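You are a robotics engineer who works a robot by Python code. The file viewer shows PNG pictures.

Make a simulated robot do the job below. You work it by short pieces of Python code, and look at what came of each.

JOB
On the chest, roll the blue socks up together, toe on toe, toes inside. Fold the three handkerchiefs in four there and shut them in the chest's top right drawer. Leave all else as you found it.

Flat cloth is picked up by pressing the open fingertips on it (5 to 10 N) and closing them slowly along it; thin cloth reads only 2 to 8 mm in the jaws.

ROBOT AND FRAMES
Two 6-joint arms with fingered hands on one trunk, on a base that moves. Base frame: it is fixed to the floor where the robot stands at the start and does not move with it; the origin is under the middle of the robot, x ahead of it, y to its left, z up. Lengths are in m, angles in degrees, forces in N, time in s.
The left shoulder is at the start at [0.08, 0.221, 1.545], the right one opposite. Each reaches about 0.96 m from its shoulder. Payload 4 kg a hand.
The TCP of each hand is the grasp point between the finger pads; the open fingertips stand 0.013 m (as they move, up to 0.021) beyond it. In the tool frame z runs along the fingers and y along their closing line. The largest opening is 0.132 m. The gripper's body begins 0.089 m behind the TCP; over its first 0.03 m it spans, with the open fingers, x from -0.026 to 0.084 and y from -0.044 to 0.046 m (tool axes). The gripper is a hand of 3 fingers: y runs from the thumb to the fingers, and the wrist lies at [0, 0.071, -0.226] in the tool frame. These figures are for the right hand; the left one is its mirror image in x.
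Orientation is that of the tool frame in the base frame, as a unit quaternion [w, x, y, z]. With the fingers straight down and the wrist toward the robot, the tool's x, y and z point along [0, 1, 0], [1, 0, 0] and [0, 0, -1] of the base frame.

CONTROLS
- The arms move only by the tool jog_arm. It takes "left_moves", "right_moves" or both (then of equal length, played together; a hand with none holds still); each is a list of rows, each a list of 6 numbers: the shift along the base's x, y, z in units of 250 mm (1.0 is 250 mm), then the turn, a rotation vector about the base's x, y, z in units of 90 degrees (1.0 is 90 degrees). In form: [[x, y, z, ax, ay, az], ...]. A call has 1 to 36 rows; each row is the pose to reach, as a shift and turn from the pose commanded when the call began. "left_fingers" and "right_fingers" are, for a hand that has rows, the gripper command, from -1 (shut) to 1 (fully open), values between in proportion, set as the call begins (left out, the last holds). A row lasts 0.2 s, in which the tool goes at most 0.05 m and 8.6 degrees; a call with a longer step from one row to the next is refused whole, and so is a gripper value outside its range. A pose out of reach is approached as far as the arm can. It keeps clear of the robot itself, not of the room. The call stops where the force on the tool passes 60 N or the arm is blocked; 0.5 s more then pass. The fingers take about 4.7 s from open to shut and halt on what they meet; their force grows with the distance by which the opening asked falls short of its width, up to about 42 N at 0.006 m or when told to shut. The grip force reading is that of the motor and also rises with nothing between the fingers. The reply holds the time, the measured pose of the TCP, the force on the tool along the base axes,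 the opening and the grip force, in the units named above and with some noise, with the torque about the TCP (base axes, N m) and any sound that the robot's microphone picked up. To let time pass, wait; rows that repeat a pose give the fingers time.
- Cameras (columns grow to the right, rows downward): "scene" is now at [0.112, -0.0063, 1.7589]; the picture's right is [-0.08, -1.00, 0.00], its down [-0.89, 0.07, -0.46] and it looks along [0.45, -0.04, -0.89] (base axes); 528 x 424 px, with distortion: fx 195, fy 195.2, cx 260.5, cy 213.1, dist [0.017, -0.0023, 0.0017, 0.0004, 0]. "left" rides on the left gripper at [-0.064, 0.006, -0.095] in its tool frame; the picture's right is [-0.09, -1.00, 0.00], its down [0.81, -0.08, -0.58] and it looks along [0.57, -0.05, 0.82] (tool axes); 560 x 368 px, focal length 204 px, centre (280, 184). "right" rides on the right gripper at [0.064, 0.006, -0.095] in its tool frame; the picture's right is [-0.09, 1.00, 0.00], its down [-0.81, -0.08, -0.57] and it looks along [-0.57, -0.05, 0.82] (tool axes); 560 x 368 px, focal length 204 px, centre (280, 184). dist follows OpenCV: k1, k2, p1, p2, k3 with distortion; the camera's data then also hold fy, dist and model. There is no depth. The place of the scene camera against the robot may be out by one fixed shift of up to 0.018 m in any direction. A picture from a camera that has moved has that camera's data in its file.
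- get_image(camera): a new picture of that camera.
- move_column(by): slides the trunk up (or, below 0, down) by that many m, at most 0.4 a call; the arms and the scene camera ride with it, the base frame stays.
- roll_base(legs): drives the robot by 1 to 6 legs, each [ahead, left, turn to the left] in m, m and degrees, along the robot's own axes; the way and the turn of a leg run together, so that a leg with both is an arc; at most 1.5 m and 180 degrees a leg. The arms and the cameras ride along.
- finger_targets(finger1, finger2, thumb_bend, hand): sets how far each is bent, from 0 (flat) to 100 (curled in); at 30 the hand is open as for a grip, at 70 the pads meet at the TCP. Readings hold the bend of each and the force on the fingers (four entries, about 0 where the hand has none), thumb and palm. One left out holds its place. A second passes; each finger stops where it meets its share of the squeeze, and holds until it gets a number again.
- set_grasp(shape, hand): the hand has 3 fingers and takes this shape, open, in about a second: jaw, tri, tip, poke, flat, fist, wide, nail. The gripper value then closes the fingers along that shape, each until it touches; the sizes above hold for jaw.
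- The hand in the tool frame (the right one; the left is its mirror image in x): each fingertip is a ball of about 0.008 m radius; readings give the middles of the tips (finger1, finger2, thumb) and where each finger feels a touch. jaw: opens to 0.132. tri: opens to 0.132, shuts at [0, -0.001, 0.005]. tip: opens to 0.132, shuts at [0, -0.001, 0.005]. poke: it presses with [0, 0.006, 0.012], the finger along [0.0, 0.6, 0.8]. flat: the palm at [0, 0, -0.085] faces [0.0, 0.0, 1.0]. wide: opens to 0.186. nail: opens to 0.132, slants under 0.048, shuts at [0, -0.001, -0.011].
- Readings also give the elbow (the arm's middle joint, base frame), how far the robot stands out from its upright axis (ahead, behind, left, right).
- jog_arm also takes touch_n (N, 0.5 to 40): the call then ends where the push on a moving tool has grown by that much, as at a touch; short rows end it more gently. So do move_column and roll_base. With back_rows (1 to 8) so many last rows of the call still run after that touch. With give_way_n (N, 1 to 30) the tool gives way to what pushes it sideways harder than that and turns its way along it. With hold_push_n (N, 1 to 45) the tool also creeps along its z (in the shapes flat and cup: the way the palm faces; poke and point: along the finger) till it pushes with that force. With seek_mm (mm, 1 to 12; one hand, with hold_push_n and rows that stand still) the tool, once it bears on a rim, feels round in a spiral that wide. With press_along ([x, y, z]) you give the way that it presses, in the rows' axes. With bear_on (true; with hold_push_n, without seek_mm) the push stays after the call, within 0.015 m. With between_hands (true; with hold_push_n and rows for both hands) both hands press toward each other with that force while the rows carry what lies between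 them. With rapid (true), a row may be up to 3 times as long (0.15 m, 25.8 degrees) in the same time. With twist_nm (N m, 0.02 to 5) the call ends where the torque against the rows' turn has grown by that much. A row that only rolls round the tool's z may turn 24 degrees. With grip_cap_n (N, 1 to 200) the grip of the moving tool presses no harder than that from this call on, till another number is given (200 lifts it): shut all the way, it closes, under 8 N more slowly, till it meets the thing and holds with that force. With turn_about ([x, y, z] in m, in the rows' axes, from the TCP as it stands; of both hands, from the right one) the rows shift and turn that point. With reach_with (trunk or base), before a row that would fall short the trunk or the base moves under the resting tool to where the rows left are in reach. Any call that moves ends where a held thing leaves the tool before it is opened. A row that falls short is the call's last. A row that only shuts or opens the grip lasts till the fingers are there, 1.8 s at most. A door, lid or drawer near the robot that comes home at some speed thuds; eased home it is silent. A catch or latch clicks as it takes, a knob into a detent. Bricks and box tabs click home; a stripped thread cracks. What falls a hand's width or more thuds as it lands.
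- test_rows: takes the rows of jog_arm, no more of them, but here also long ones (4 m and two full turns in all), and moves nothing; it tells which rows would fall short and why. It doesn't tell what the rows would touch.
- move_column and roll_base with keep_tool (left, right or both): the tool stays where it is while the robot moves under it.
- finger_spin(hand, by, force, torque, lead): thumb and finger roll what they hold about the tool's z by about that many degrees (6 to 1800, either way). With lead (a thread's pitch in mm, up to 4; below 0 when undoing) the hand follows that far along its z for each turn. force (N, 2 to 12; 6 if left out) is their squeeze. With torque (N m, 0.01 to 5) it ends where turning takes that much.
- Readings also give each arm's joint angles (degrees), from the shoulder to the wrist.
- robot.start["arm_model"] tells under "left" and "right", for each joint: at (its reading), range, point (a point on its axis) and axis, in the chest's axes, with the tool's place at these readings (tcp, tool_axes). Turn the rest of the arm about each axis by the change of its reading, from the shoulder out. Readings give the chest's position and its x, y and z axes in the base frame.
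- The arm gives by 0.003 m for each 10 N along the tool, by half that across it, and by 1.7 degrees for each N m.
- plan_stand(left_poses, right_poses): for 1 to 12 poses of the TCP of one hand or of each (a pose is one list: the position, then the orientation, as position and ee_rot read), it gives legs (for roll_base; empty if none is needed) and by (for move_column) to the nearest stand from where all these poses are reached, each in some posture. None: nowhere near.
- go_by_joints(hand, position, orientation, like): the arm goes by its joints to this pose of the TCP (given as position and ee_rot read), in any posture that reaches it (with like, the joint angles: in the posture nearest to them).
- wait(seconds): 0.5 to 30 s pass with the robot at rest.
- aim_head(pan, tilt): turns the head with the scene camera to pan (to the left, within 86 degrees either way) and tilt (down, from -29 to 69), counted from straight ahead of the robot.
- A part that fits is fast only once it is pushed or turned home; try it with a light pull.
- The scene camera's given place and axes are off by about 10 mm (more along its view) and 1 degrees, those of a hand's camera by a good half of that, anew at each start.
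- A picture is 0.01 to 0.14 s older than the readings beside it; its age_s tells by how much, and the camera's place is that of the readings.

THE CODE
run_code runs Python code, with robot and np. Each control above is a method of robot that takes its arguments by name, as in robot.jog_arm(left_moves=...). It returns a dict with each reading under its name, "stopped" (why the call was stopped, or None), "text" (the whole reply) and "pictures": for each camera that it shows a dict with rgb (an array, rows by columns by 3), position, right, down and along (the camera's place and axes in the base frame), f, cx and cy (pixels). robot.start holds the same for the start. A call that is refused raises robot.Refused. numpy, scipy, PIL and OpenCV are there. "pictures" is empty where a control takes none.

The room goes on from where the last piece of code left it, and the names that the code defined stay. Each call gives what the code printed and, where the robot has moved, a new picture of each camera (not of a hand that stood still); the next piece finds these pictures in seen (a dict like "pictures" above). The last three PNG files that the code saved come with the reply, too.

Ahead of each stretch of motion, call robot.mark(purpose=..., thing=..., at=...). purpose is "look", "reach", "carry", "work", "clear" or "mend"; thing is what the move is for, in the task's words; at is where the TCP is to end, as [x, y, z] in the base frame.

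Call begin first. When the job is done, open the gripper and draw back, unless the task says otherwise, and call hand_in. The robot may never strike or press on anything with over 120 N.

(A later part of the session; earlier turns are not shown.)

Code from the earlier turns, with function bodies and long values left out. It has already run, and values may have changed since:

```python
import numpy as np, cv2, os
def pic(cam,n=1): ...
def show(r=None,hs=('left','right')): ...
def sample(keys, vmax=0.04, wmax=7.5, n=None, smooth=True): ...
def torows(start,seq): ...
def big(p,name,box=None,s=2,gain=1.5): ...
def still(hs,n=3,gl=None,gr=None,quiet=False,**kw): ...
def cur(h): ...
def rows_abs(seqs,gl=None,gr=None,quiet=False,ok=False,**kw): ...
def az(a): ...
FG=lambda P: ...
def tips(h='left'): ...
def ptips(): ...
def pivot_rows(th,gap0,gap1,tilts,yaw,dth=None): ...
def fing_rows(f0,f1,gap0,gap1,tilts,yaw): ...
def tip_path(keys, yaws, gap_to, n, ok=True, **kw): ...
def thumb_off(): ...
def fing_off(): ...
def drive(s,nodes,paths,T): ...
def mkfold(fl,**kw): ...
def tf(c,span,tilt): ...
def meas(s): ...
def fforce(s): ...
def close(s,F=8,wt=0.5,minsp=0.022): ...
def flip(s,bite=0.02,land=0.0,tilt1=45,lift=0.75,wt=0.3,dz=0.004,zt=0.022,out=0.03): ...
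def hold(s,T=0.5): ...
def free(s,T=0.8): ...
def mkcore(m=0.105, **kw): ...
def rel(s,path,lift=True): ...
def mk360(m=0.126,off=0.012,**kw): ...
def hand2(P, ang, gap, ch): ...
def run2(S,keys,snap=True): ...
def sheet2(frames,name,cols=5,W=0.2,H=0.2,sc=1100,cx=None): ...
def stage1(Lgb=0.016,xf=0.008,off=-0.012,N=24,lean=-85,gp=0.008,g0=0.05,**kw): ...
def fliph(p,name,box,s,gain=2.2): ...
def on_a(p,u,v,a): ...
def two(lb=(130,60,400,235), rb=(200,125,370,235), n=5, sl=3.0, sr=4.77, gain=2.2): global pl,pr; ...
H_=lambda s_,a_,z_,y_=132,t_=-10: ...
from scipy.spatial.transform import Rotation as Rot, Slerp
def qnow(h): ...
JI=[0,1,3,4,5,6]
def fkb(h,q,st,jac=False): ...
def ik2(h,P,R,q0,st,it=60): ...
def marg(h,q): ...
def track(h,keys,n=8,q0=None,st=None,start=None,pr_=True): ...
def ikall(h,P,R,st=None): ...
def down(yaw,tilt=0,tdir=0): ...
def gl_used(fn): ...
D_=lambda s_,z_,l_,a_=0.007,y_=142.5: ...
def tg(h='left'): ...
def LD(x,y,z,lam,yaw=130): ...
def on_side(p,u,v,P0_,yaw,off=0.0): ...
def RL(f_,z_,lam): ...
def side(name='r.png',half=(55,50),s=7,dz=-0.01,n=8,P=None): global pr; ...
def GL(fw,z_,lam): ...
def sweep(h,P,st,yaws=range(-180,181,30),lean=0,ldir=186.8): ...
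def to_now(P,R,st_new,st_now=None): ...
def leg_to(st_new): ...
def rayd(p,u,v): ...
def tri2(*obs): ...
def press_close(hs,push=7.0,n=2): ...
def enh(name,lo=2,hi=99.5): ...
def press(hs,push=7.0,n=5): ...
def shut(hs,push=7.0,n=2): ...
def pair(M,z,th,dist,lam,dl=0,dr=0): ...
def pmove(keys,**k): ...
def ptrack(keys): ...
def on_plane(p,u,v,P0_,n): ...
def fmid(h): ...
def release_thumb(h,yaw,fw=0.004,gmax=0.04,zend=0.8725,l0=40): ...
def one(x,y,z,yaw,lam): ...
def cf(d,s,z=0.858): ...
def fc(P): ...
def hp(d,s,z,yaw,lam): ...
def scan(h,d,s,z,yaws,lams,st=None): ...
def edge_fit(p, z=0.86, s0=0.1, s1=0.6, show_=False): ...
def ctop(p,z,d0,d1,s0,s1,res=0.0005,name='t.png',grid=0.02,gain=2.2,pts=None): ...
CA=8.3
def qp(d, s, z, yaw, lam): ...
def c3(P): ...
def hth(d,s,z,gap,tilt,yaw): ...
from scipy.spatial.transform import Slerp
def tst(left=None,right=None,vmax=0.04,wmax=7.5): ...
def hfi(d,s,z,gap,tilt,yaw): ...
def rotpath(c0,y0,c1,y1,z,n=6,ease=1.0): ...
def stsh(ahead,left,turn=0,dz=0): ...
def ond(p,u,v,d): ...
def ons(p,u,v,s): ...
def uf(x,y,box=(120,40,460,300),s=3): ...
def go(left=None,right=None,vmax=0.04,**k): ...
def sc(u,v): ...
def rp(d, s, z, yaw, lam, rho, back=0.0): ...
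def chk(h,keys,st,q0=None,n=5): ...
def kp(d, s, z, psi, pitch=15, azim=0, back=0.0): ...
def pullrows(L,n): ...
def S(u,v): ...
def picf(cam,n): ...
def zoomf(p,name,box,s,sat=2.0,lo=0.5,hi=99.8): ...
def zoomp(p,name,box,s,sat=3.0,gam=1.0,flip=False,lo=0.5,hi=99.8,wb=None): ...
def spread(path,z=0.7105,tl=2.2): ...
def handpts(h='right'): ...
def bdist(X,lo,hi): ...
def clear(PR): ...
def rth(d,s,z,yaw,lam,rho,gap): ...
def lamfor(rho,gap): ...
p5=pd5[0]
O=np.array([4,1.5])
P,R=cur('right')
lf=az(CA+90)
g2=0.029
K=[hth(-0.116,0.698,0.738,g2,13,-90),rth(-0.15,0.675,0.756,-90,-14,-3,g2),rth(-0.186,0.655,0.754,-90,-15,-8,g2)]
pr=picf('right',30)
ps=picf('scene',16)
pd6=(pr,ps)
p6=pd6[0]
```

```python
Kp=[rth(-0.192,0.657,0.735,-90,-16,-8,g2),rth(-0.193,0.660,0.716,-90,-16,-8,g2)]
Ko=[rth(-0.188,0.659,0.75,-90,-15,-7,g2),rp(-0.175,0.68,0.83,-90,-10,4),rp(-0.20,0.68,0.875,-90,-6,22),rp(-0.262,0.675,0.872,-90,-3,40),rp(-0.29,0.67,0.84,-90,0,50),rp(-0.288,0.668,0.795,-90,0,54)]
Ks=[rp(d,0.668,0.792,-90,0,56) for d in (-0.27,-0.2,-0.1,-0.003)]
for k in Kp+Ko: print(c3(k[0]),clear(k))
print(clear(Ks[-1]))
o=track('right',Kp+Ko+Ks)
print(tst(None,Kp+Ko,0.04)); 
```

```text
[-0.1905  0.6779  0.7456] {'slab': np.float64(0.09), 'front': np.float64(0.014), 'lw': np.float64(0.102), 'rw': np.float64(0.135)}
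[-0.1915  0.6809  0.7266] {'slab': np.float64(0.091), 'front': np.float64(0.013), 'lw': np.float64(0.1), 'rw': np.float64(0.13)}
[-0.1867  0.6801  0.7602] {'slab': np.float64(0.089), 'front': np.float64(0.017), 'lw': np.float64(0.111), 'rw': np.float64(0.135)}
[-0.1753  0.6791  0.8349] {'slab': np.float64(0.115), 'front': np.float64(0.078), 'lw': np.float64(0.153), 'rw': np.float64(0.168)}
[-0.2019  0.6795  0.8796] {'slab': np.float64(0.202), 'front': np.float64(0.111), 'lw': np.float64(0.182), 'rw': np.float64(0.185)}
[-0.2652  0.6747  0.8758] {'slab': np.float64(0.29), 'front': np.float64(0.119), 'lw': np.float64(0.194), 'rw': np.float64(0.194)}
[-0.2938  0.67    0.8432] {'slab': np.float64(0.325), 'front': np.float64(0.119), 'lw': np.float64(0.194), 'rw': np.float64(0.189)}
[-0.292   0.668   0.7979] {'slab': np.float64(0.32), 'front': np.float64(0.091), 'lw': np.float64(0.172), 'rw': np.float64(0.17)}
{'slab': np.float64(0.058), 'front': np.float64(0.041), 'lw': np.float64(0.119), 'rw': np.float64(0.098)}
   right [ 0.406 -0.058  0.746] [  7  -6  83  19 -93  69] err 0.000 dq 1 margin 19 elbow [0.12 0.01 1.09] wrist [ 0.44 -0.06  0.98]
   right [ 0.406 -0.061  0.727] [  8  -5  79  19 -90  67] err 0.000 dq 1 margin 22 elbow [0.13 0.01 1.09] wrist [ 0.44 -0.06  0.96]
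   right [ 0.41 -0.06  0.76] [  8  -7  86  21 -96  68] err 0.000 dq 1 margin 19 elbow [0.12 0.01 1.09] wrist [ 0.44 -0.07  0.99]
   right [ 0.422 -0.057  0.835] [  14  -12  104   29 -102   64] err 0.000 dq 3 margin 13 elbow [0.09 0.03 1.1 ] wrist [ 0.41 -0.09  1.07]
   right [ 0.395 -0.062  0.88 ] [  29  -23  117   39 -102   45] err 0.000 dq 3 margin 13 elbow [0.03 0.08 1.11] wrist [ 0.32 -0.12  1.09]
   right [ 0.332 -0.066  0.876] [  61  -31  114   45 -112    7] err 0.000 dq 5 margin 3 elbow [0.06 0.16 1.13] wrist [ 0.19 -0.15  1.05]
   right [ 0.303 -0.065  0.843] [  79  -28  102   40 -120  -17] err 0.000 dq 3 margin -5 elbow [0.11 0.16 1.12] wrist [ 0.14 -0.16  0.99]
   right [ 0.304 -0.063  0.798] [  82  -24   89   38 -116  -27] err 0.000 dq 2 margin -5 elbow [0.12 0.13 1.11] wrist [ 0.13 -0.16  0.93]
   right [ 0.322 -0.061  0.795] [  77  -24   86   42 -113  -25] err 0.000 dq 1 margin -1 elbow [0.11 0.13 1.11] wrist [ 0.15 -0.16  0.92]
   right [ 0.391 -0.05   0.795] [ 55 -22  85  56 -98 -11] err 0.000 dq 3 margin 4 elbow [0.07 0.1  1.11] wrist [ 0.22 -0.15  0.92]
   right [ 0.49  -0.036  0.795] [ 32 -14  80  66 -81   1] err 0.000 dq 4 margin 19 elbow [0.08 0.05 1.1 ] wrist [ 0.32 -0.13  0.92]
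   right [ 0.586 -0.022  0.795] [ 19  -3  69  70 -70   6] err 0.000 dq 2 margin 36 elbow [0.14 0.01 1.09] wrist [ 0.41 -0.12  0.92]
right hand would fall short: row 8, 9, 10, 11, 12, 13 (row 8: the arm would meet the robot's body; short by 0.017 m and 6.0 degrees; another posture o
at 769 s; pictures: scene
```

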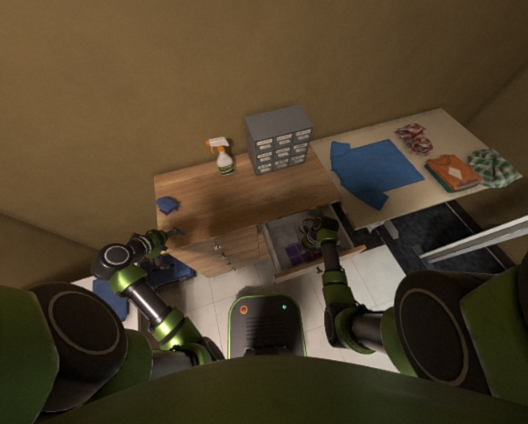

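```python
def mk(yaw,r0,lam,s0=0.668):
    Ko=[rth(-0.188,0.659,0.75,-90,-15,-7,g2),rp(-0.185,0.68,0.83,(-90*2+yaw)/3,-10,0),rp(-0.215,0.68+(s0-0.668)*0.5,0.868,(-90+2*yaw)/3,-5+lam/2,r0*0.4),rp(-0.268,s0,0.866,yaw,lam,r0*0.8),rp(-0.29,s0,0.835,yaw,lam,r0),rp(-0.288,s0,0.795,yaw,lam,r0)]
    Ks=[rp(-0.27,s0,0.793,yaw,lam,r0),rp(-0.2,s0,0.792,yaw*0.7-27,lam*0.7,r0+(56-r0)*0.35),rp(-0.1,s0,0.792,yaw*0.3-63,lam*0.3,r0+(56-r0)*0.8),rp(-0.003,s0,0.792,-90,0,56)]
    return Ko,Ks
for yaw in (-90,-110,-130):
  for r0 in (12,22):
    for lam in (0,-15,12):
        Ko,Ks=mk(yaw,r0,lam)
        o=track('right',Ko+Ks,n=4,pr_=False)
        t=tst(None,Ko+Ks,0.048,8.4)
        print(yaw,r0,lam,'margin %.0f'%min(x[2] for x in o),np.round(o[5][0][JI]).astype(int),t[:130])
```

```text
-90 12 0 margin -1 [  41  -25  105   32 -108   33] right hand would fall short: row 6, 7 (row 6: the arm would meet the robot's body; short by 0.04 m and 3.0 degrees; another postur
-90 12 -15 margin 9 [ 28 -32 111  26 -89  42] right hand would fall short: row 5, 6, 7, 8, 9, 10, 11, 12 (row 5: the arm would meet the robot's body; short by 0.038 m and 4.0 d
-90 12 12 margin -12 [  46  -18   97   35 -120   31] right hand would fall short: row 5, 6, 7, 8 (row 5: joint 5 at its end (1 is at the shoulder); short by 0.029 m and 7.0 degrees; a
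-90 22 0 margin 1 [  50  -27  105   34 -107   19] right hand would fall short: row 5, 6, 7, 8, 9 (row 5: the arm would meet the robot's body; short by 0.016 m and 3.0 degrees; anot
-90 22 -15 margin 10 [ 40 -35 111  32 -86  25] right hand would fall short: row 4, 5, 6, 7, 8, 9, 10, 11 (row 4: the arm would meet the robot's body; short by 0.006 m and 1.0 de
-90 22 12 margin -11 [  53  -19   96   36 -120   18] right hand would fall short: row 5, 6, 7, 8 (row 5: joint 5 at its end (1 is at the shoulder); short by 0.013 m and 4.0 degrees; a
-110 12 0 margin 10 [ 42 -29 108  38 -96  47] right hand would fall short: row 5, 6, 7, 8, 9, 10, 11, 12 (row 5: the arm would meet the robot's body; short by 0.025 m and 4.0 d
-110 12 -15 margin 13 [ 23 -34 112  28 -77  63] right hand would fall short: row 5, 6, 7, 8, 9, 10, 11, 12, 13, 14 (row 5: the arm would meet the robot's body; short by 0.045 m a
-110 12 12 margin -0 [  52  -23  101   43 -110   41] right hand would fall short: row 7, 8 (row 7: the arm would meet the robot's body; short by 0.038 m and 2.0 degrees; another postu
-110 22 0 margin 13 [ 51 -32 107  41 -94  32] right hand would fall short: row 5, 6, 7, 8, 9, 10, 11 (row 5: the arm would meet the robot's body; short by 0.03 m and 6.0 degree
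-110 22 -15 margin 13 [ 30 -38 112  34 -68  50] right hand would fall short: row 5, 6, 7, 8, 9, 10, 11, 12, 13, 14, 15 (row 5: the arm would meet the robot's body; short by 0.022
-110 22 12 margin 1 [  59  -26  101   44 -109   28] right hand would fall short: row 6, 7, 8, 9, 10, 11 (row 6: the arm would meet the robot's body; short by 0.018 m and 4.0 degrees;
-130 12 0 margin 16 [ 41 -33 110  42 -81  62] right hand would fall short: row 6, 7, 8, 9, 10, 11, 12, 13, 14, 15, 16, 17 (row 6: the arm would meet the robot's body; short by 
-130 12 -15 margin 16 [ 17 -34 112  25 -64  88] right hand would fall short: row 7, 8, 9, 10, 11, 12, 13, 14, 15, 16, 17, 18 (row 7: the arm would meet the robot's body; short by
-130 12 12 margin 14 [ 55 -29 104  49 -97  51] right hand would fall short: row 7, 8, 9, 10, 11, 12, 13, 14, 15, 16, 17 (row 7: the arm would meet the robot's body; short by 0.0
-130 22 0 margin 16 [ 46 -38 110  47 -75  48] right hand would fall short: row 6, 7, 8, 9, 10, 11, 12, 13, 14, 15 (row 6: the arm would meet the robot's body; short by 0.021 m 
-130 22 -15 margin 16 [ 13 -39 112  27 -49  84] right hand would fall short: row 6, 7, 8, 9, 10, 11, 12, 13, 14, 15, 16, 17 (row 6: the arm would meet the robot's body; short by 
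-130 22 12 margin 15 [ 62 -32 104  51 -95  36] right hand would fall short: row 7, 8, 9, 10, 11, 12, 13, 14, 15, 16 (row 7: the arm would meet the robot's body; short by 0.024 m
at 769 s; pictures: scene
```

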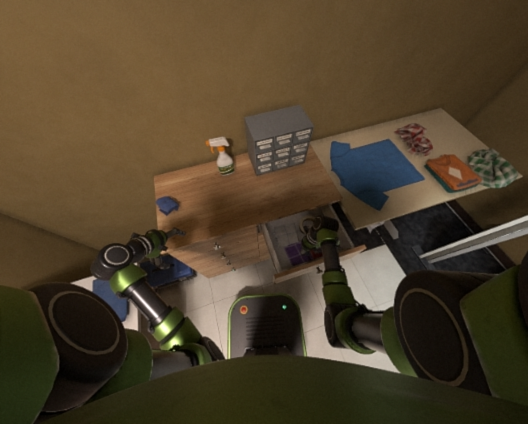

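```python
def slp(A,B,u,d,s,z):
    R=Slerp([0,1],Rot.from_matrix([A[1],B[1]]))(u).as_matrix(); return (cf(d,s,z)-R[:,2]*0.005,R)
res=[]
Kup=rth(-0.188,0.659,0.75,-90,-15,-7,g2)
def mk2(s0,psi,pit,azm):
    S=kp(-0.286,s0,0.795,psi,pit,azm)
    Ko=[Kup,slp(Kup,S,0.15,-0.175,0.69,0.825),slp(Kup,S,0.5,-0.205,(0.69+s0)/2+0.02,0.872),slp(Kup,S,0.85,-0.268,s0+0.025,0.868),slp(Kup,S,0.97,-0.288,s0+0.012,0.835),S]
    return Ko
for s0 in (0.67,0.70):
  for psi in (110,140,170):
    for pit in (25,40):
      for azm in (15,35):
        Ko=mk2(s0,psi,pit,azm)
        t=tst(None,Ko,0.048,8.4)
        ang=np.degrees(Rot.from_matrix(Ko[-1][1]@Kup[1].T).magnitude())
        print(s0,psi,pit,azm,'rot %.0f'%ang,t[:120])
```

```text
0.67 110 25 15 rot 80 right hand would fall short: row 7, 8, 9, 10, 11, 12 (row 7: the arm would meet the robot's body; short by 0.011 m and 5
0.67 110 25 35 rot 91 right hand would fall short: row 7, 8, 9, 10, 11, 12, 13 (row 7: joint 5 at its end (1 is at the shoulder); short by 0.0
0.67 110 40 15 rot 67 right hand would fall short: row 8, 9, 10, 11 (row 8: joint 5 at its end (1 is at the shoulder); short by 0.023 m and 7.
0.67 110 40 35 rot 80 right hand would fall short: row 5, 6, 7, 8, 9, 10, 11, 12 (row 5: joint 5 at its end (1 is at the shoulder); short by 0
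0.67 140 25 15 rot 92 right hand would fall short: row 7, 8, 9, 10, 11, 12, 13, 14 (row 7: the arm would meet the robot's body; short by 0.01 
0.67 140 25 35 rot 107 right hand would fall short: row 13 (row 13: joint 5 at its end (1 is at the shoulder); short by 0.013 m and 7.0 degrees
0.67 140 40 15 rot 82 right hand would fall short: row 7, 8, 9, 10, 11, 12 (row 7: the arm would meet the robot's body; short by 0.008 m and 4
0.67 140 40 35 rot 99 right hand would fall short: row 10, 11, 12 (row 10: joint 5 at its end (1 is at the shoulder); short by 0.008 m and 4.0
0.67 170 25 15 rot 109 right hand would fall short: row 7, 8, 9, 10, 11, 12, 13, 14, 15, 16 (row 7: the arm would meet the robot's body; short 
0.67 170 25 35 rot 126 right hand would fall short: row 8, 9, 10, 11, 12, 13, 14, 15, 16, 17, 18 (row 8: the arm would meet the robot's body; s
0.67 170 40 15 rot 103 right hand would fall short: row 8, 9, 10, 11, 12, 13, 14, 15 (row 8: the arm would meet the robot's body; short by 0.01
0.67 170 40 35 rot 122 right hand would fall short: row 11, 12, 13, 14, 15, 16, 17, 18 (row 11: the arm would meet the robot's body; short by 0
0.7 110 25 15 rot 80 right hand would fall short: row 8, 9, 10, 11, 12 (row 8: joint 5 at its end (1 is at the shoulder); short by 0.01 m and
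0.7 110 25 35 rot 91 right hand would fall short: row 6, 7, 8, 9, 10, 11, 12, 13 (row 6: joint 5 at its end (1 is at the shoulder); short by 
0.7 110 40 15 rot 67 right hand would fall short: row 7, 8, 9, 10 (row 7: joint 5 at its end (1 is at the shoulder); short by 0.01 m and 3.0 
0.7 110 40 35 rot 80 right hand would fall short: row 5, 6, 7, 8, 9, 10, 11, 12 (row 5: joint 5 at its end (1 is at the shoulder); short by 0
0.7 140 25 15 rot 92 right hand would fall short: row 8, 9, 10, 11, 12, 13, 14 (row 8: the arm would meet the robot's body; short by 0.017 m 
0.7 140 25 35 rot 107 right hand would fall short: row 11, 12, 13, 14 (row 11: joint 5 at its end (1 is at the shoulder); short by 0.005 m and
0.7 140 40 15 rot 82 right hand would fall short: row 9, 10, 11, 12 (row 9: the arm would meet the robot's body; short by 0.018 m and 7.0 deg
0.7 140 40 35 rot 99 right hand would fall short: row 8, 9, 10, 11, 12 (row 8: joint 5 at its end (1 is at the shoulder); short by 0.007 m an
0.7 170 25 15 rot 109 right hand would fall short: row 7, 8, 9, 10, 11, 12, 13, 14, 15, 16 (row 7: the arm would meet the robot's body; short 
0.7 170 25 35 rot 126 right hand would fall short: row 9, 10, 11, 12, 13, 14, 15, 16, 17, 18 (row 9: the arm would meet the robot's body; shor
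0.7 170 40 15 rot 103 right hand would fall short: row 9, 10, 11, 12, 13, 14, 15 (row 9: the arm would meet the robot's body; short by 0.017 m
0.7 170 40 35 rot 122 every row is in reach
at 769 s; pictures: scene
```

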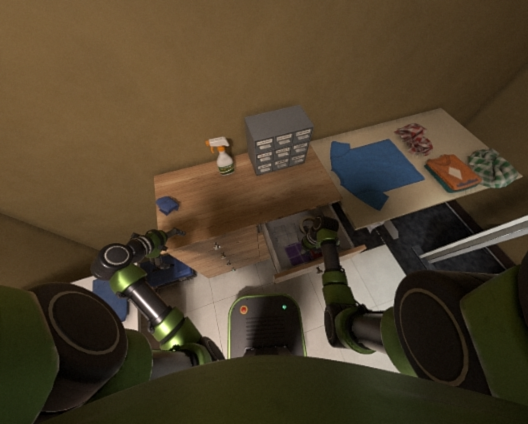

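```python
def kf(d,s,z,psi,pit,azm,gap=g2):
    # pose with the leading finger ball at depth d and the fingers' middle at (s,z)
    _,R=kp(0,0,0,psi,pit,azm); y=gap/2+0.0085
    P=cf(d,s,z)-R@np.array([0,y,0.005])
    lead=max((R@np.array([x,0,0]))@az(CA) for x in (-0.012,0.012))
    return (P-az(CA)*lead,R)
def fing(PR,gap=g2):
    y=gap/2+0.0085
    L=[(x,yy,zz) for x in (-0.012,0.012) for yy,zz in ((y,0.005),(y+0.018,-0.012),(y+0.034,-0.032),(y+0.025,-0.06))]+[(0,-yy,zz) for yy,zz in ((y,0.005),(y+0.018,-0.012),(y+0.034,-0.032),(y+0.025,-0.06))]
    return np.array([c3(PR[0]+PR[1]@np.array(p)) for p in L])
def mk3(s0,psi,pit,azm):
    S=kf(-0.281,s0,0.803,psi,pit,azm); c=c3(S[0]+S[1][:,2]*0.005)
    Ko=[Kup,slp(Kup,S,0.15,-0.175,0.69,0.825),slp(Kup,S,0.5,-0.205,0.715,0.876),slp(Kup,S,0.85,-0.272,c[1]+0.025,0.868),slp(Kup,S,0.97,c[0]-0.002,c[1]+0.01,0.828),S]
    Ks=[kf(-0.262,s0,0.803,psi,pit,azm),kf(-0.19,s0,0.802,psi+3,pit-7,azm-7),kf(-0.10,s0,0.80,psi+6,pit-17,azm-20),kf(-0.02,s0,0.798,172,12,6)]
    return Ko,Ks
for prm in [(0.705,160,34,36),(0.71,165,36,36),(0.715,155,30,34),(0.715,170,40,38),(0.725,160,32,34),(0.725,170,36,38)]:
    Ko,Ks=mk3(*prm)
    keys=[cur('right')]+Kp+Ko; sq=sample({'right':keys},0.02,4)['right']
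    cl=min(bdist(fing(k),(-0.262,0.45,0.66),(-0.222,0.89,0.836))-0.011 for k in sq[8:])
    kn=min(np.linalg.norm(fing(k)[:,1:]-[0.668,0.749],axis=1)[[0,1,4,5,8,9]].min() for k in Ks)
    print(prm,'front clr %.3f knob %.3f'%(cl,kn),'|',tst(None,Kp+Ko,0.048,8.4)[:100],'|',tst(None,Ko+Ks,0.05,8.5)[:100])
E=kf(0.0025,0.715,0.798,172,11,5); print(fing(E),bdist(fing(E),(0,0,0.834),(0.45,0.9,0.862))-0.011)
```

```text
(0.705, 160, 34, 36) front clr 0.008 knob 0.031 | every row is in reach | every row is in reach
(0.71, 165, 36, 36) front clr 0.008 knob 0.037 | every row is in reach | every row is in reach
(0.715, 155, 30, 34) front clr 0.008 knob 0.034 | every row is in reach | every row is in reach
(0.715, 170, 40, 38) front clr 0.007 knob 0.042 | every row is in reach | every row is in reach
(0.725, 160, 32, 34) front clr 0.008 knob 0.050 | every row is in reach | every row is in reach
(0.725, 170, 36, 38) front clr 0.008 knob 0.052 | every row is in reach | every row is in reach
[[ 0.0025  0.7269  0.7964]
 [-0.0105  0.7305  0.8171]
 [-0.0269  0.7342  0.8365]
 [-0.0561  0.7355  0.8331]
 [ 0.0011  0.7031  0.7996]
 [-0.012   0.7068  0.8204]
 [-0.0283  0.7105  0.8397]
 [-0.0575  0.7117  0.8363]
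 [-0.0074  0.7094  0.7533]
 [-0.0277  0.7086  0.739 ]
 [-0.0504  0.7084  0.7273]
 [-0.076   0.7119  0.7414]] 0.007137254478007376
at 769 s; pictures: scene
```

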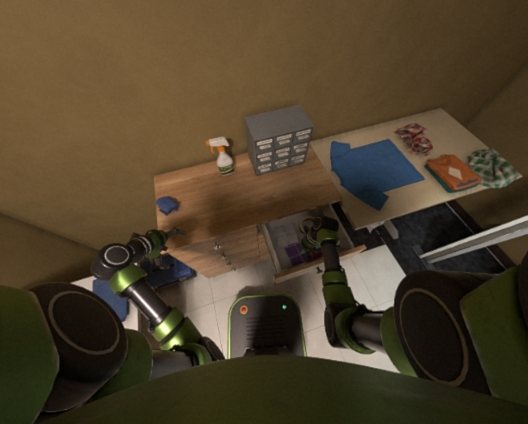

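```python
def mk3(s0,psi,pit,azm):
    S=kf(-0.283,s0,0.796,psi,pit,azm); c=c3(S[0]+S[1][:,2]*0.005)
    Ko=[Kup,slp(Kup,S,0.15,-0.175,0.69,0.825),slp(Kup,S,0.5,-0.205,0.715,0.876),slp(Kup,S,0.85,-0.274,c[1]+0.025,0.868),slp(Kup,S,0.97,c[0]-0.002,c[1]+0.01,0.826),S]
    Ks=[kf(-0.262,s0,0.796,psi,pit,azm),kf(-0.19,s0,0.795,psi+3,pit-7,azm-7),kf(-0.10,s0,0.793,psi+6,pit-17,azm-20),kf(-0.02,s0,0.791,172,11,5)]
    return Ko,Ks
Ko,Ks=mk3(0.714,162,34,36)
print(tst(None,Kp+Ko,0.048,8.4)[:100],tst(None,Ko+Ks,0.05,8.5)[:100])
r=go(None,Kp,0.012,quiet=True); print(r['right_wrist_force'])
robot.mark(purpose='reach',thing='top right drawer (front, to shut it)',at=[float(v) for v in Ks[0][0]])
r=go(None,Ko[:2],0.035)
pr=picf('right',30); pd7=pr
zoomp(pr,'r.png',(60,0,520,220),2.5,1.5,2.2)
ctop(pr,0.707,-0.24,0.03,0.50,0.84,0.00035,'t.png',gain=3.0); enh('t.png',0.5,99.5)
```

```text
every row is in reach every row is in reach
[-0.2, 0.1, 0.4]
t 772.1 stopped None stand [0.0677, 0.2393, -5.9] 1.47
  right [ 0.4229 -0.0672  0.8299] yaw -66 z [ 0.13 -0.26 -0.96] F [-0.2, -0.1, -0.2] gap 0.0297 gf 0.1 ff [0.0, 0.0, 0.0, 0.0, 0.0, 0.0] q [10.3, -11.8, 0.0, 103.4, 18.8, -105.6, 52.2]
at 772 s; pictures: scene, right, r.png, t.png
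```

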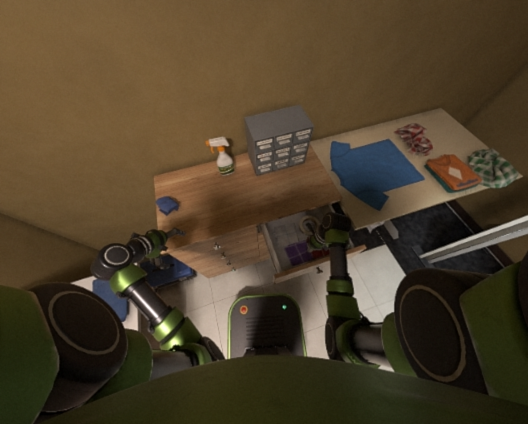

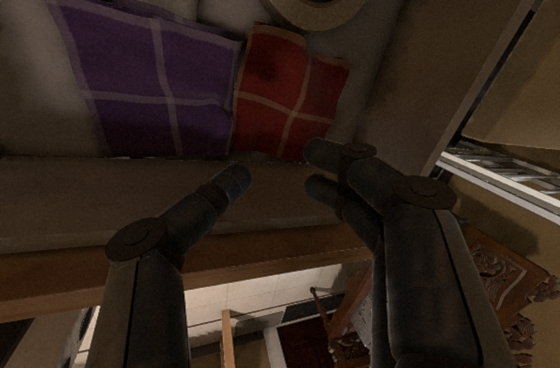

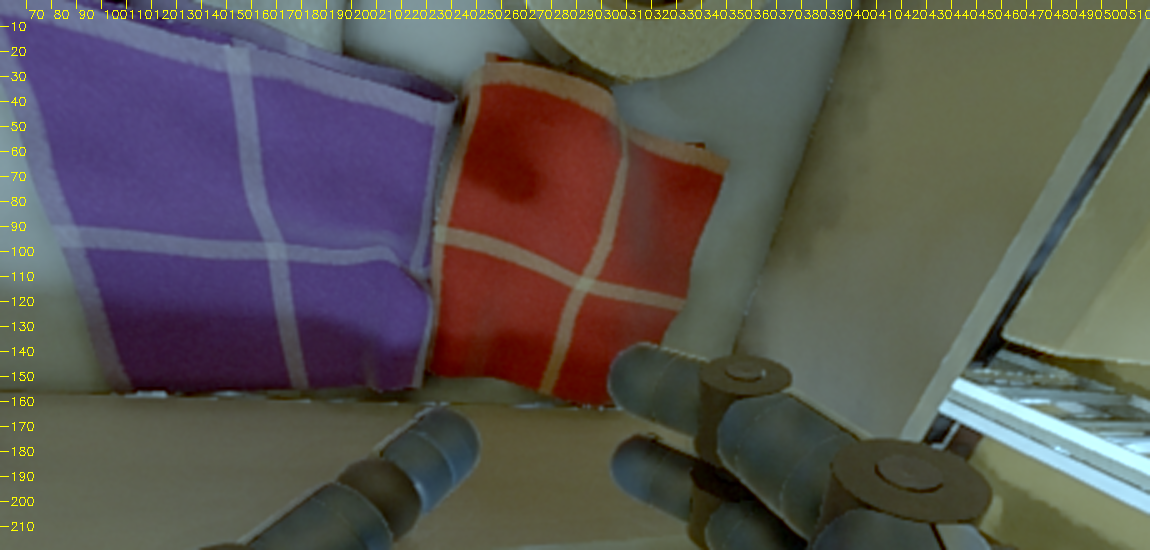

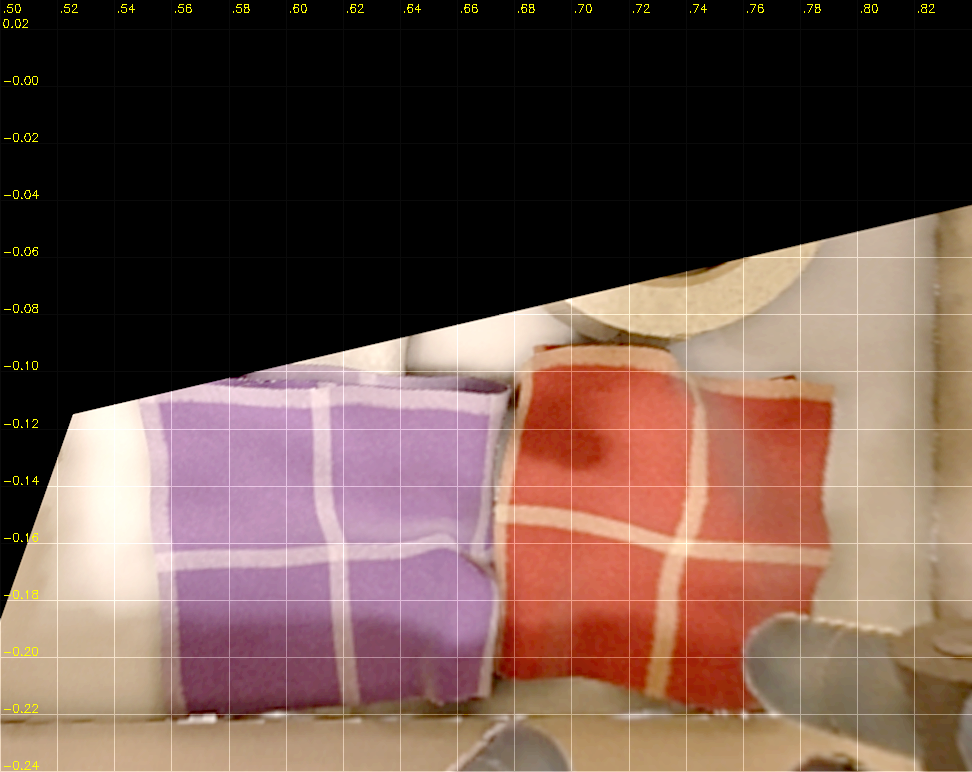

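```python
r=go(None,Ko[2:],0.036)
pr=picf('right',8); ps=picf('scene',24); pd8=(pr,ps)
big(pr,'r.png',None,2,2.4); zoomp(ps,'s.png',(250,195,375,295),9,1.6,1.6)
print([c3(t) for t in tips('right')])
```

```text
t 776.1 stopped None stand [0.0677, 0.2393, -5.9] 1.47
  right [ 0.2983 -0.115   0.7814] yaw 14 z [ 0.59  0.58 -0.56] F [1.6, 0.0, 1.0] gap 0.0297 gf 0.1 ff [0.0, 0.1, 0.0, 0.0, 0.0, 0.0] q [66.7, -14.5, 0.0, 87.9, 9.9, -91.8, -105.8]
[array([-0.293 ,  0.7033,  0.7997]), array([-0.2828,  0.7252,  0.7935]), array([-0.3176,  0.7183,  0.76  ])]
at 776 s; pictures: scene, right, r.png, s.png
```

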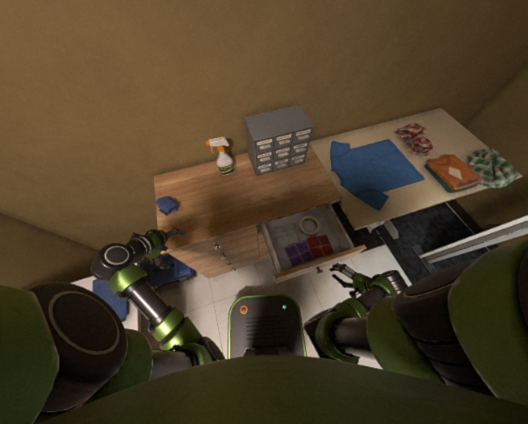

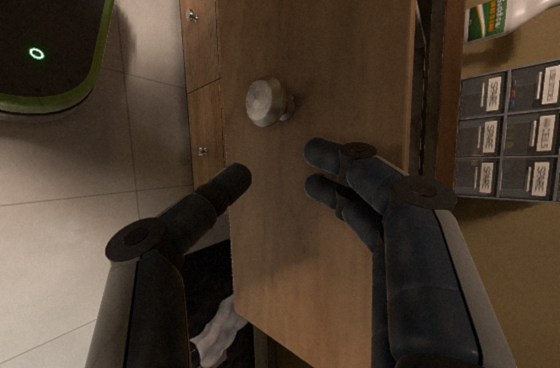

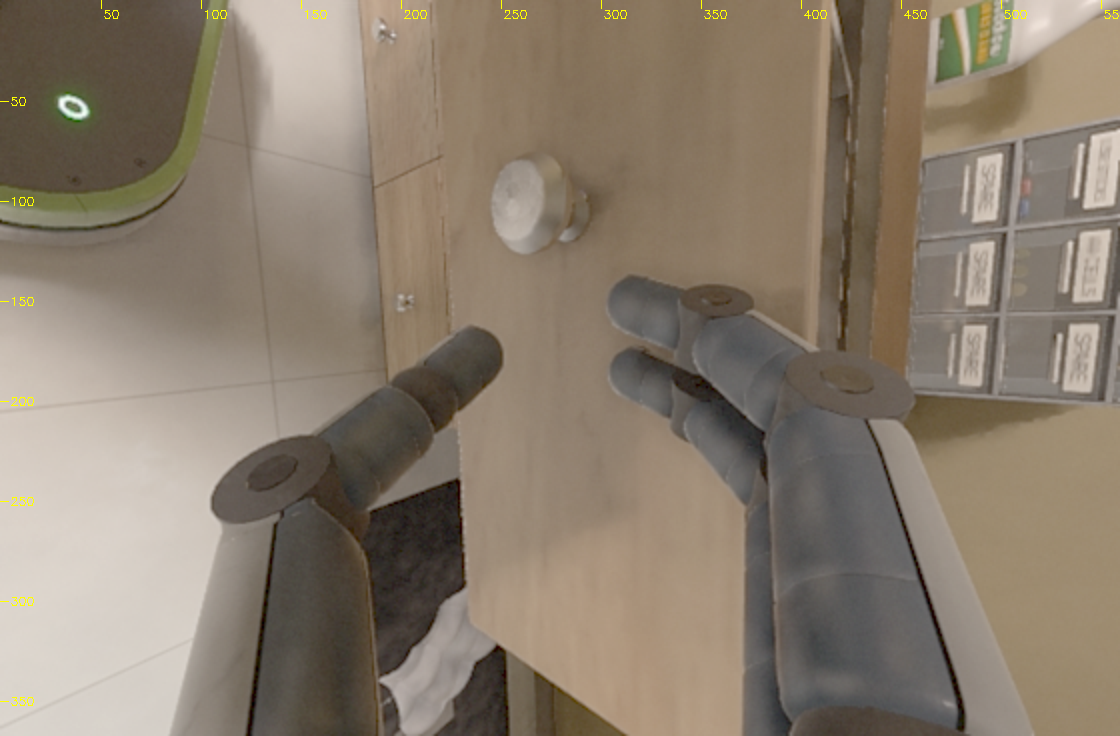

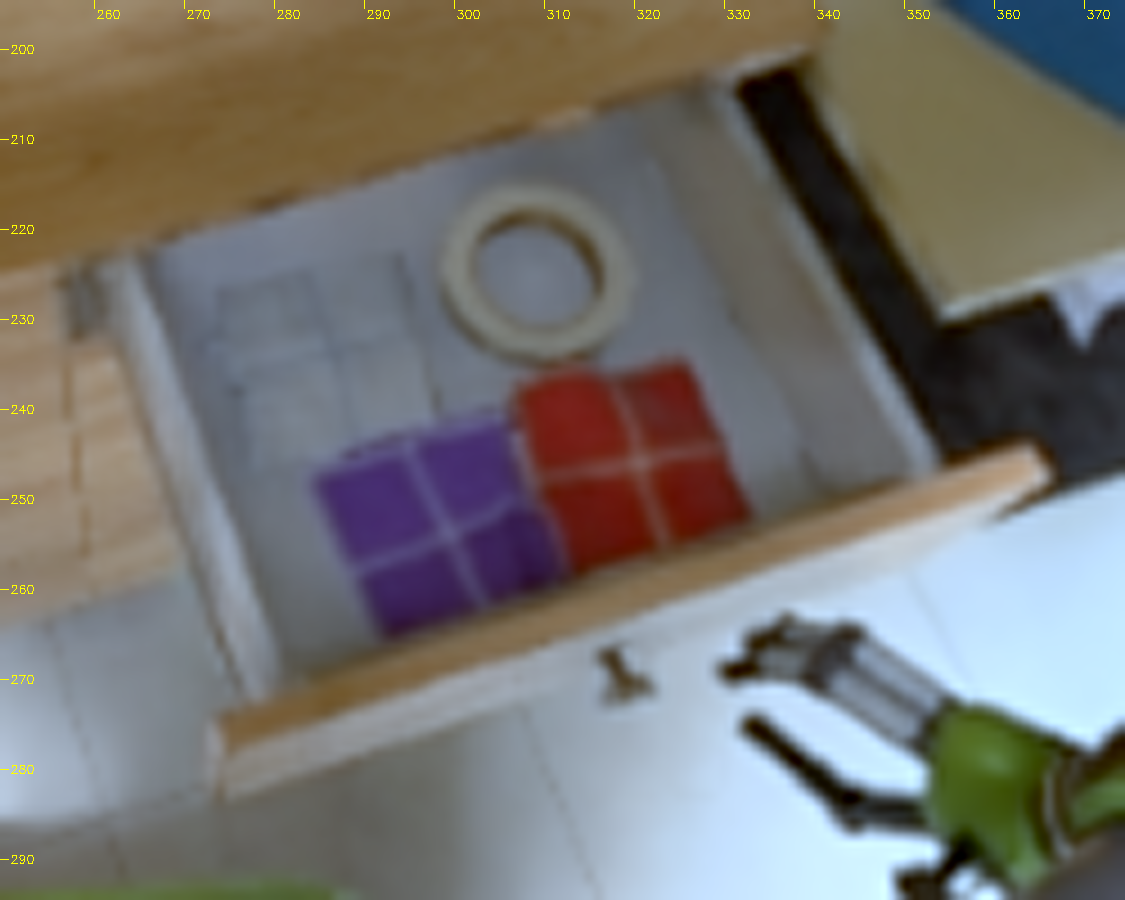

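```python
def pushpose(d):
    xs=[-0.283,-0.262,-0.19,-0.10,-0.02,0.02]
    f=lambda v: float(np.interp(d,xs,v))
    return kf(d,0.714,f([.796,.796,.795,.793,.791,.791]),f([162,162,165,168,172,172]),f([34,34,27,17,11,10]),f([36,36,29,16,5,4]))
steps=[0.006,0.006,0.006,0.008,0.012,0.016,0.02,0.022,0.022,0.022,0.022,0.022,0.021,0.019,0.016,0.013,0.010,0.006]
ds=-0.283+np.cumsum(steps); print(ds.round(3))
seq=[pushpose(d) for d in ds]
t=robot.test_rows(right_moves=torows(cur('right'),seq))['text']; print(t[:100]); assert 'short' not in t
robot.mark(purpose='work',thing='top right drawer (shut)',at=[float(v) for v in pushpose(0.0025)[0]])
r=rows_abs({'right':seq})
print([c3(t) for t in tips('right')])
pr=pic('right',4); big(pr,'r.png',None,2,2.4)
```

```text
[-0.277 -0.271 -0.265 -0.257 -0.245 -0.229 -0.209 -0.187 -0.165 -0.143 -0.121 -0.099 -0.078 -0.059 -0.043 -0.03  -0.02  -0.014]
every row is in reach
right fingertips at the last pose, as now bent (base frame): [[0.584, -0.057, 
t 780.3 stopped None stand [0.0677, 0.2393, -5.8] 1.47
  right [ 0.5766 -0.068   0.7695] yaw -24 z [ 0.96  0.23 -0.19] F [2.0, 0.6, 0.3] gap 0.0302 gf 0.0 ff [0.0, 0.0, 0.0, 0.0, 0.0, 0.0] q [23.5, -3.9, 0.0, 62.2, 48.3, -41.5, -70.8]
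  * heard: click
[array([-0.0142,  0.702 ,  0.7927]), array([-0.0101,  0.7269,  0.7935]), array([-0.0243,  0.7091,  0.7452])]
at 780 s; pictures: scene, right, r.png
```

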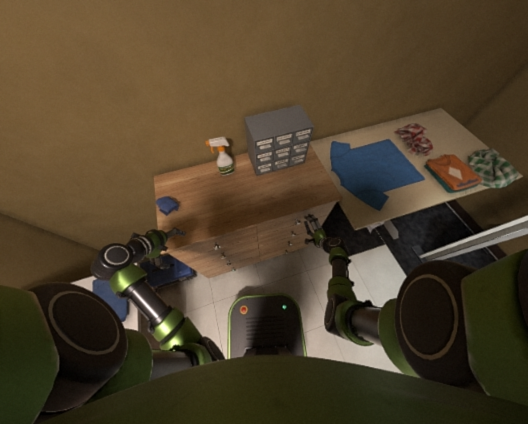

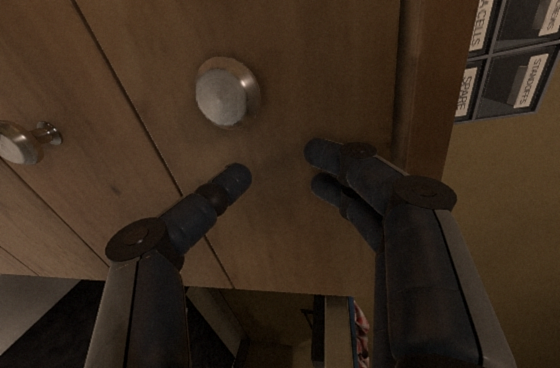

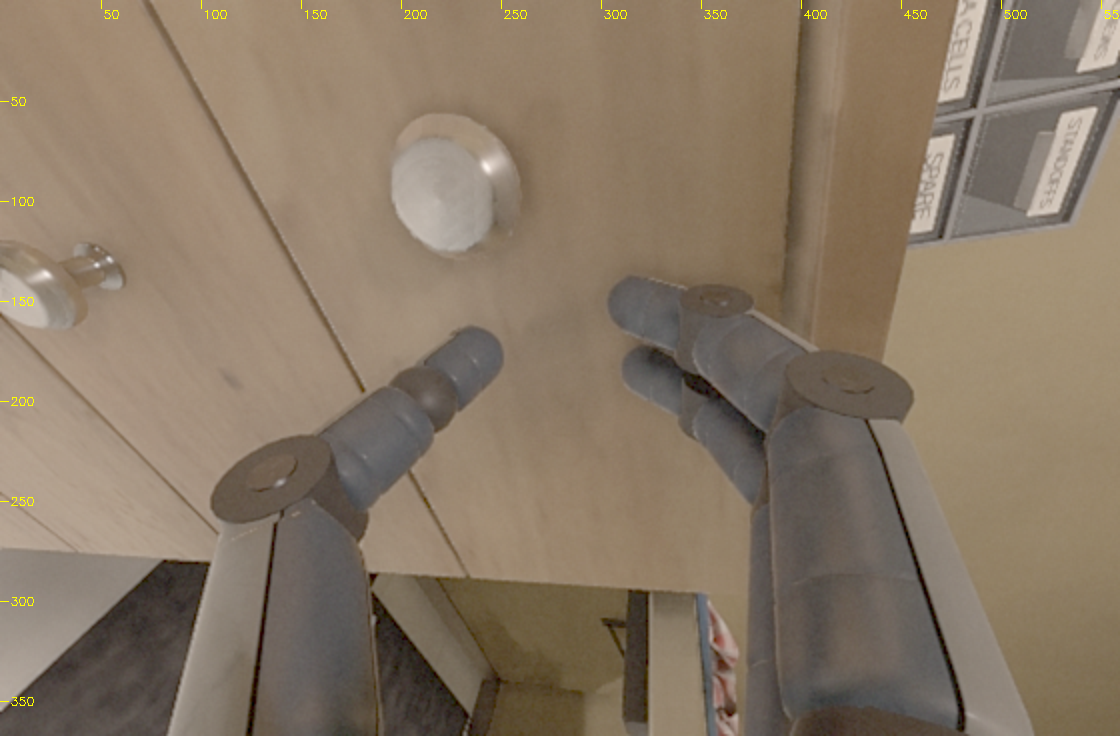

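```python
pr=picf('right',24); pl=picf('left',12)
zoomp(pr,'a.png',(170,255,380,315),5.5,1.0,2.0)
print('edge top drawer',[ond(pr,u+4,v+1.5,0.0105) for u,v in [(240,288.5),(300,292),(345,295.5)]])
print('edge 2nd',[ond(pr,u+4,v+1.5,0.0105) for u,v in [(228,288),(190,286),(90,280.5)]])
print('face top edge',[ond(pr,u+4,v+1.5,0.0105) for u,v in [(398,20),(394,100)]],'bottom edge',[ond(pr,u+4,v+1.5,0.0105) for u,v in [(75,3),(150,137),(233,288)]])
print('knob face',[ond(pr,221+4,97+1.5,d) for d in (-0.03,-0.022,-0.016)])
big(pl,'l.png',(250,50,400,230),6,2.2)
```

```text
edge top drawer [array([0.0105, 0.8811, 0.6774]), array([0.0105, 0.879 , 0.7524]), array([0.0105, 0.8793, 0.8003])]
edge 2nd [array([0.0105, 0.882 , 0.6604]), array([0.0105, 0.8842, 0.6022]), array([0.0105, 0.8909, 0.4031])]
face top edge [array([0.0105, 0.6522, 0.8344]), array([0.0105, 0.6879, 0.8349])] bottom edge [array([0.0105, 0.6022, 0.6642]), array([0.0105, 0.684 , 0.6659]), array([0.0105, 0.8812, 0.6677])]
knob face [array([-0.03  ,  0.6644,  0.7557]), array([-0.022 ,  0.665 ,  0.7516]), array([-0.016 ,  0.6655,  0.7486])]
at 780 s; pictures: a.png, l.png
```

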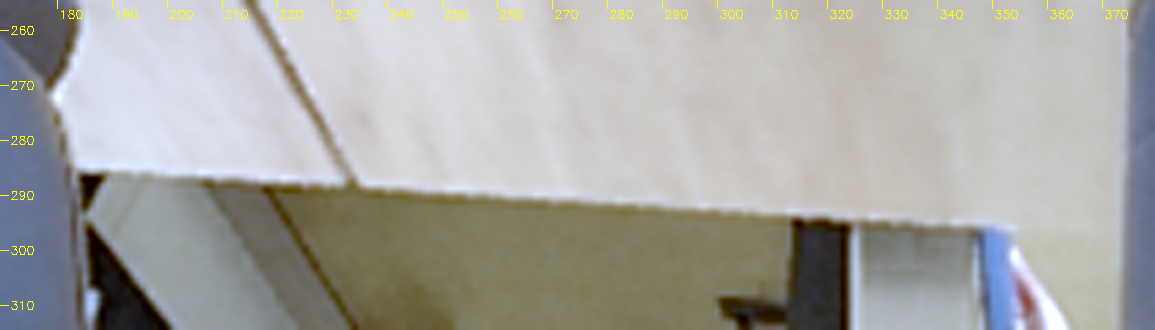

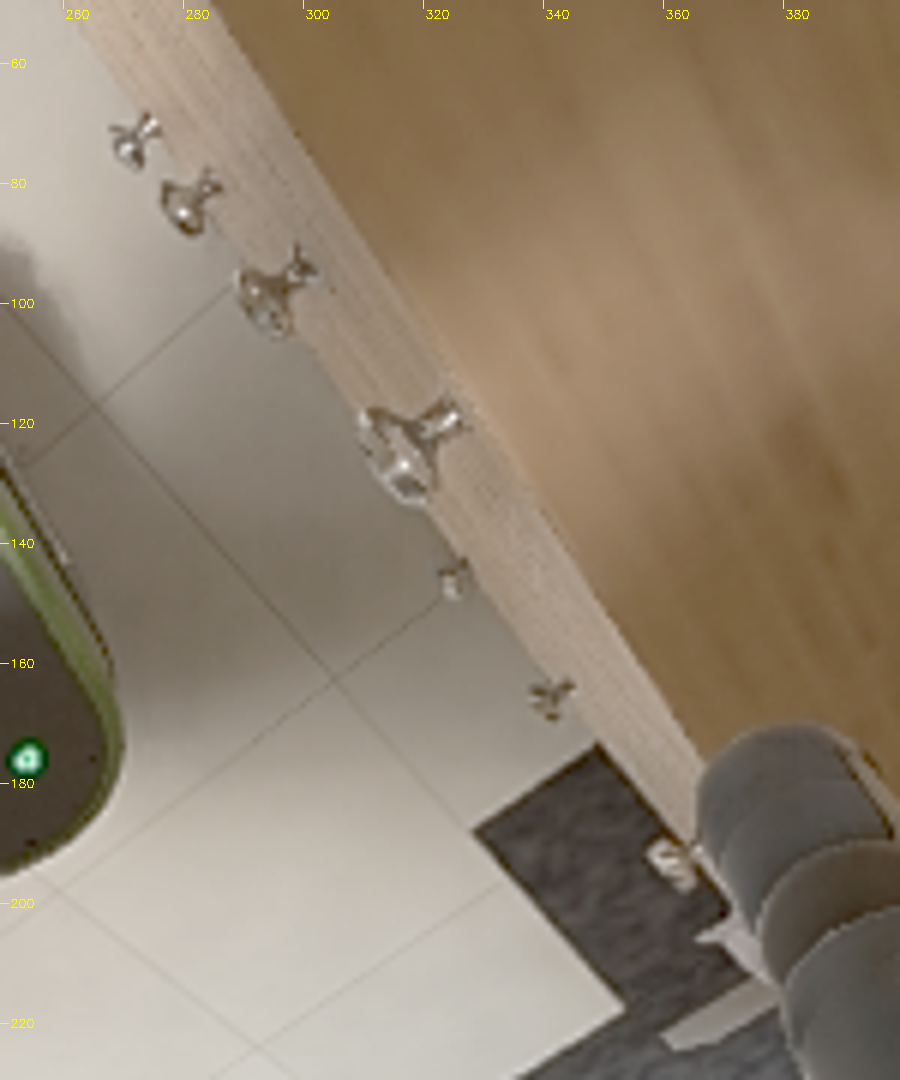

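```python
K=[kp(-0.07,0.718,0.77,172,12,7),kp(-0.15,0.73,0.785,172,18,15)]
robot.mark(purpose='clear',thing='top right drawer',at=[float(v) for v in K[-1][0]])
r=go(None,K,0.022,gr=0.09)
ps=picf('scene',30); pr=pic('right',4); pl=picf('left',8)
big(ps,'s.png',(130,90,400,300),4.2,1.8); zoomp(ps,'k.png',(148,185,190,225),20,1.3,1.8); big(pr,'r.png',None,2,2.4)
show()
```

```text
t 782.4 stopped None stand [0.0677, 0.2393, -5.9] 1.47
  right [ 0.4492 -0.1064  0.7867] yaw -1 z [ 0.87  0.38 -0.31] F [1.9, 0.8, 0.7] gap 0.091 gf 0.1 ff [0.0, 0.1, 0.1, 0.1, 0.0, 0.0] q [48.4, -12.8, 0.0, 79.0, 35.3, -68.5, -86.8]
t 782.4 stopped None stand [0.0677, 0.2393, -5.9] 1.47
  left [0.4529 0.523  0.9954] yaw 144 z [ 0.14 -0.1  -0.98] F [-0.3, 0.4, -0.7] gap 0.1103 gf 0.0 ff [0.0, 0.0, 0.0, 0.0, 0.0, 0.0] q [40.9, -20.5, 0.0, 133.7, 46.5, -91.1, 119.8]
  right [ 0.4492 -0.1064  0.7867] yaw -1 z [ 0.87  0.38 -0.31] F [1.9, 0.8, 0.7] gap 0.091 gf 0.1 ff [0.0, 0.1, 0.1, 0.1, 0.0, 0.0] q [48.4, -12.8, 0.0, 79.0, 35.3, -68.5, -86.8]
at 782 s; pictures: scene, right, s.png, k.png, r.png
```

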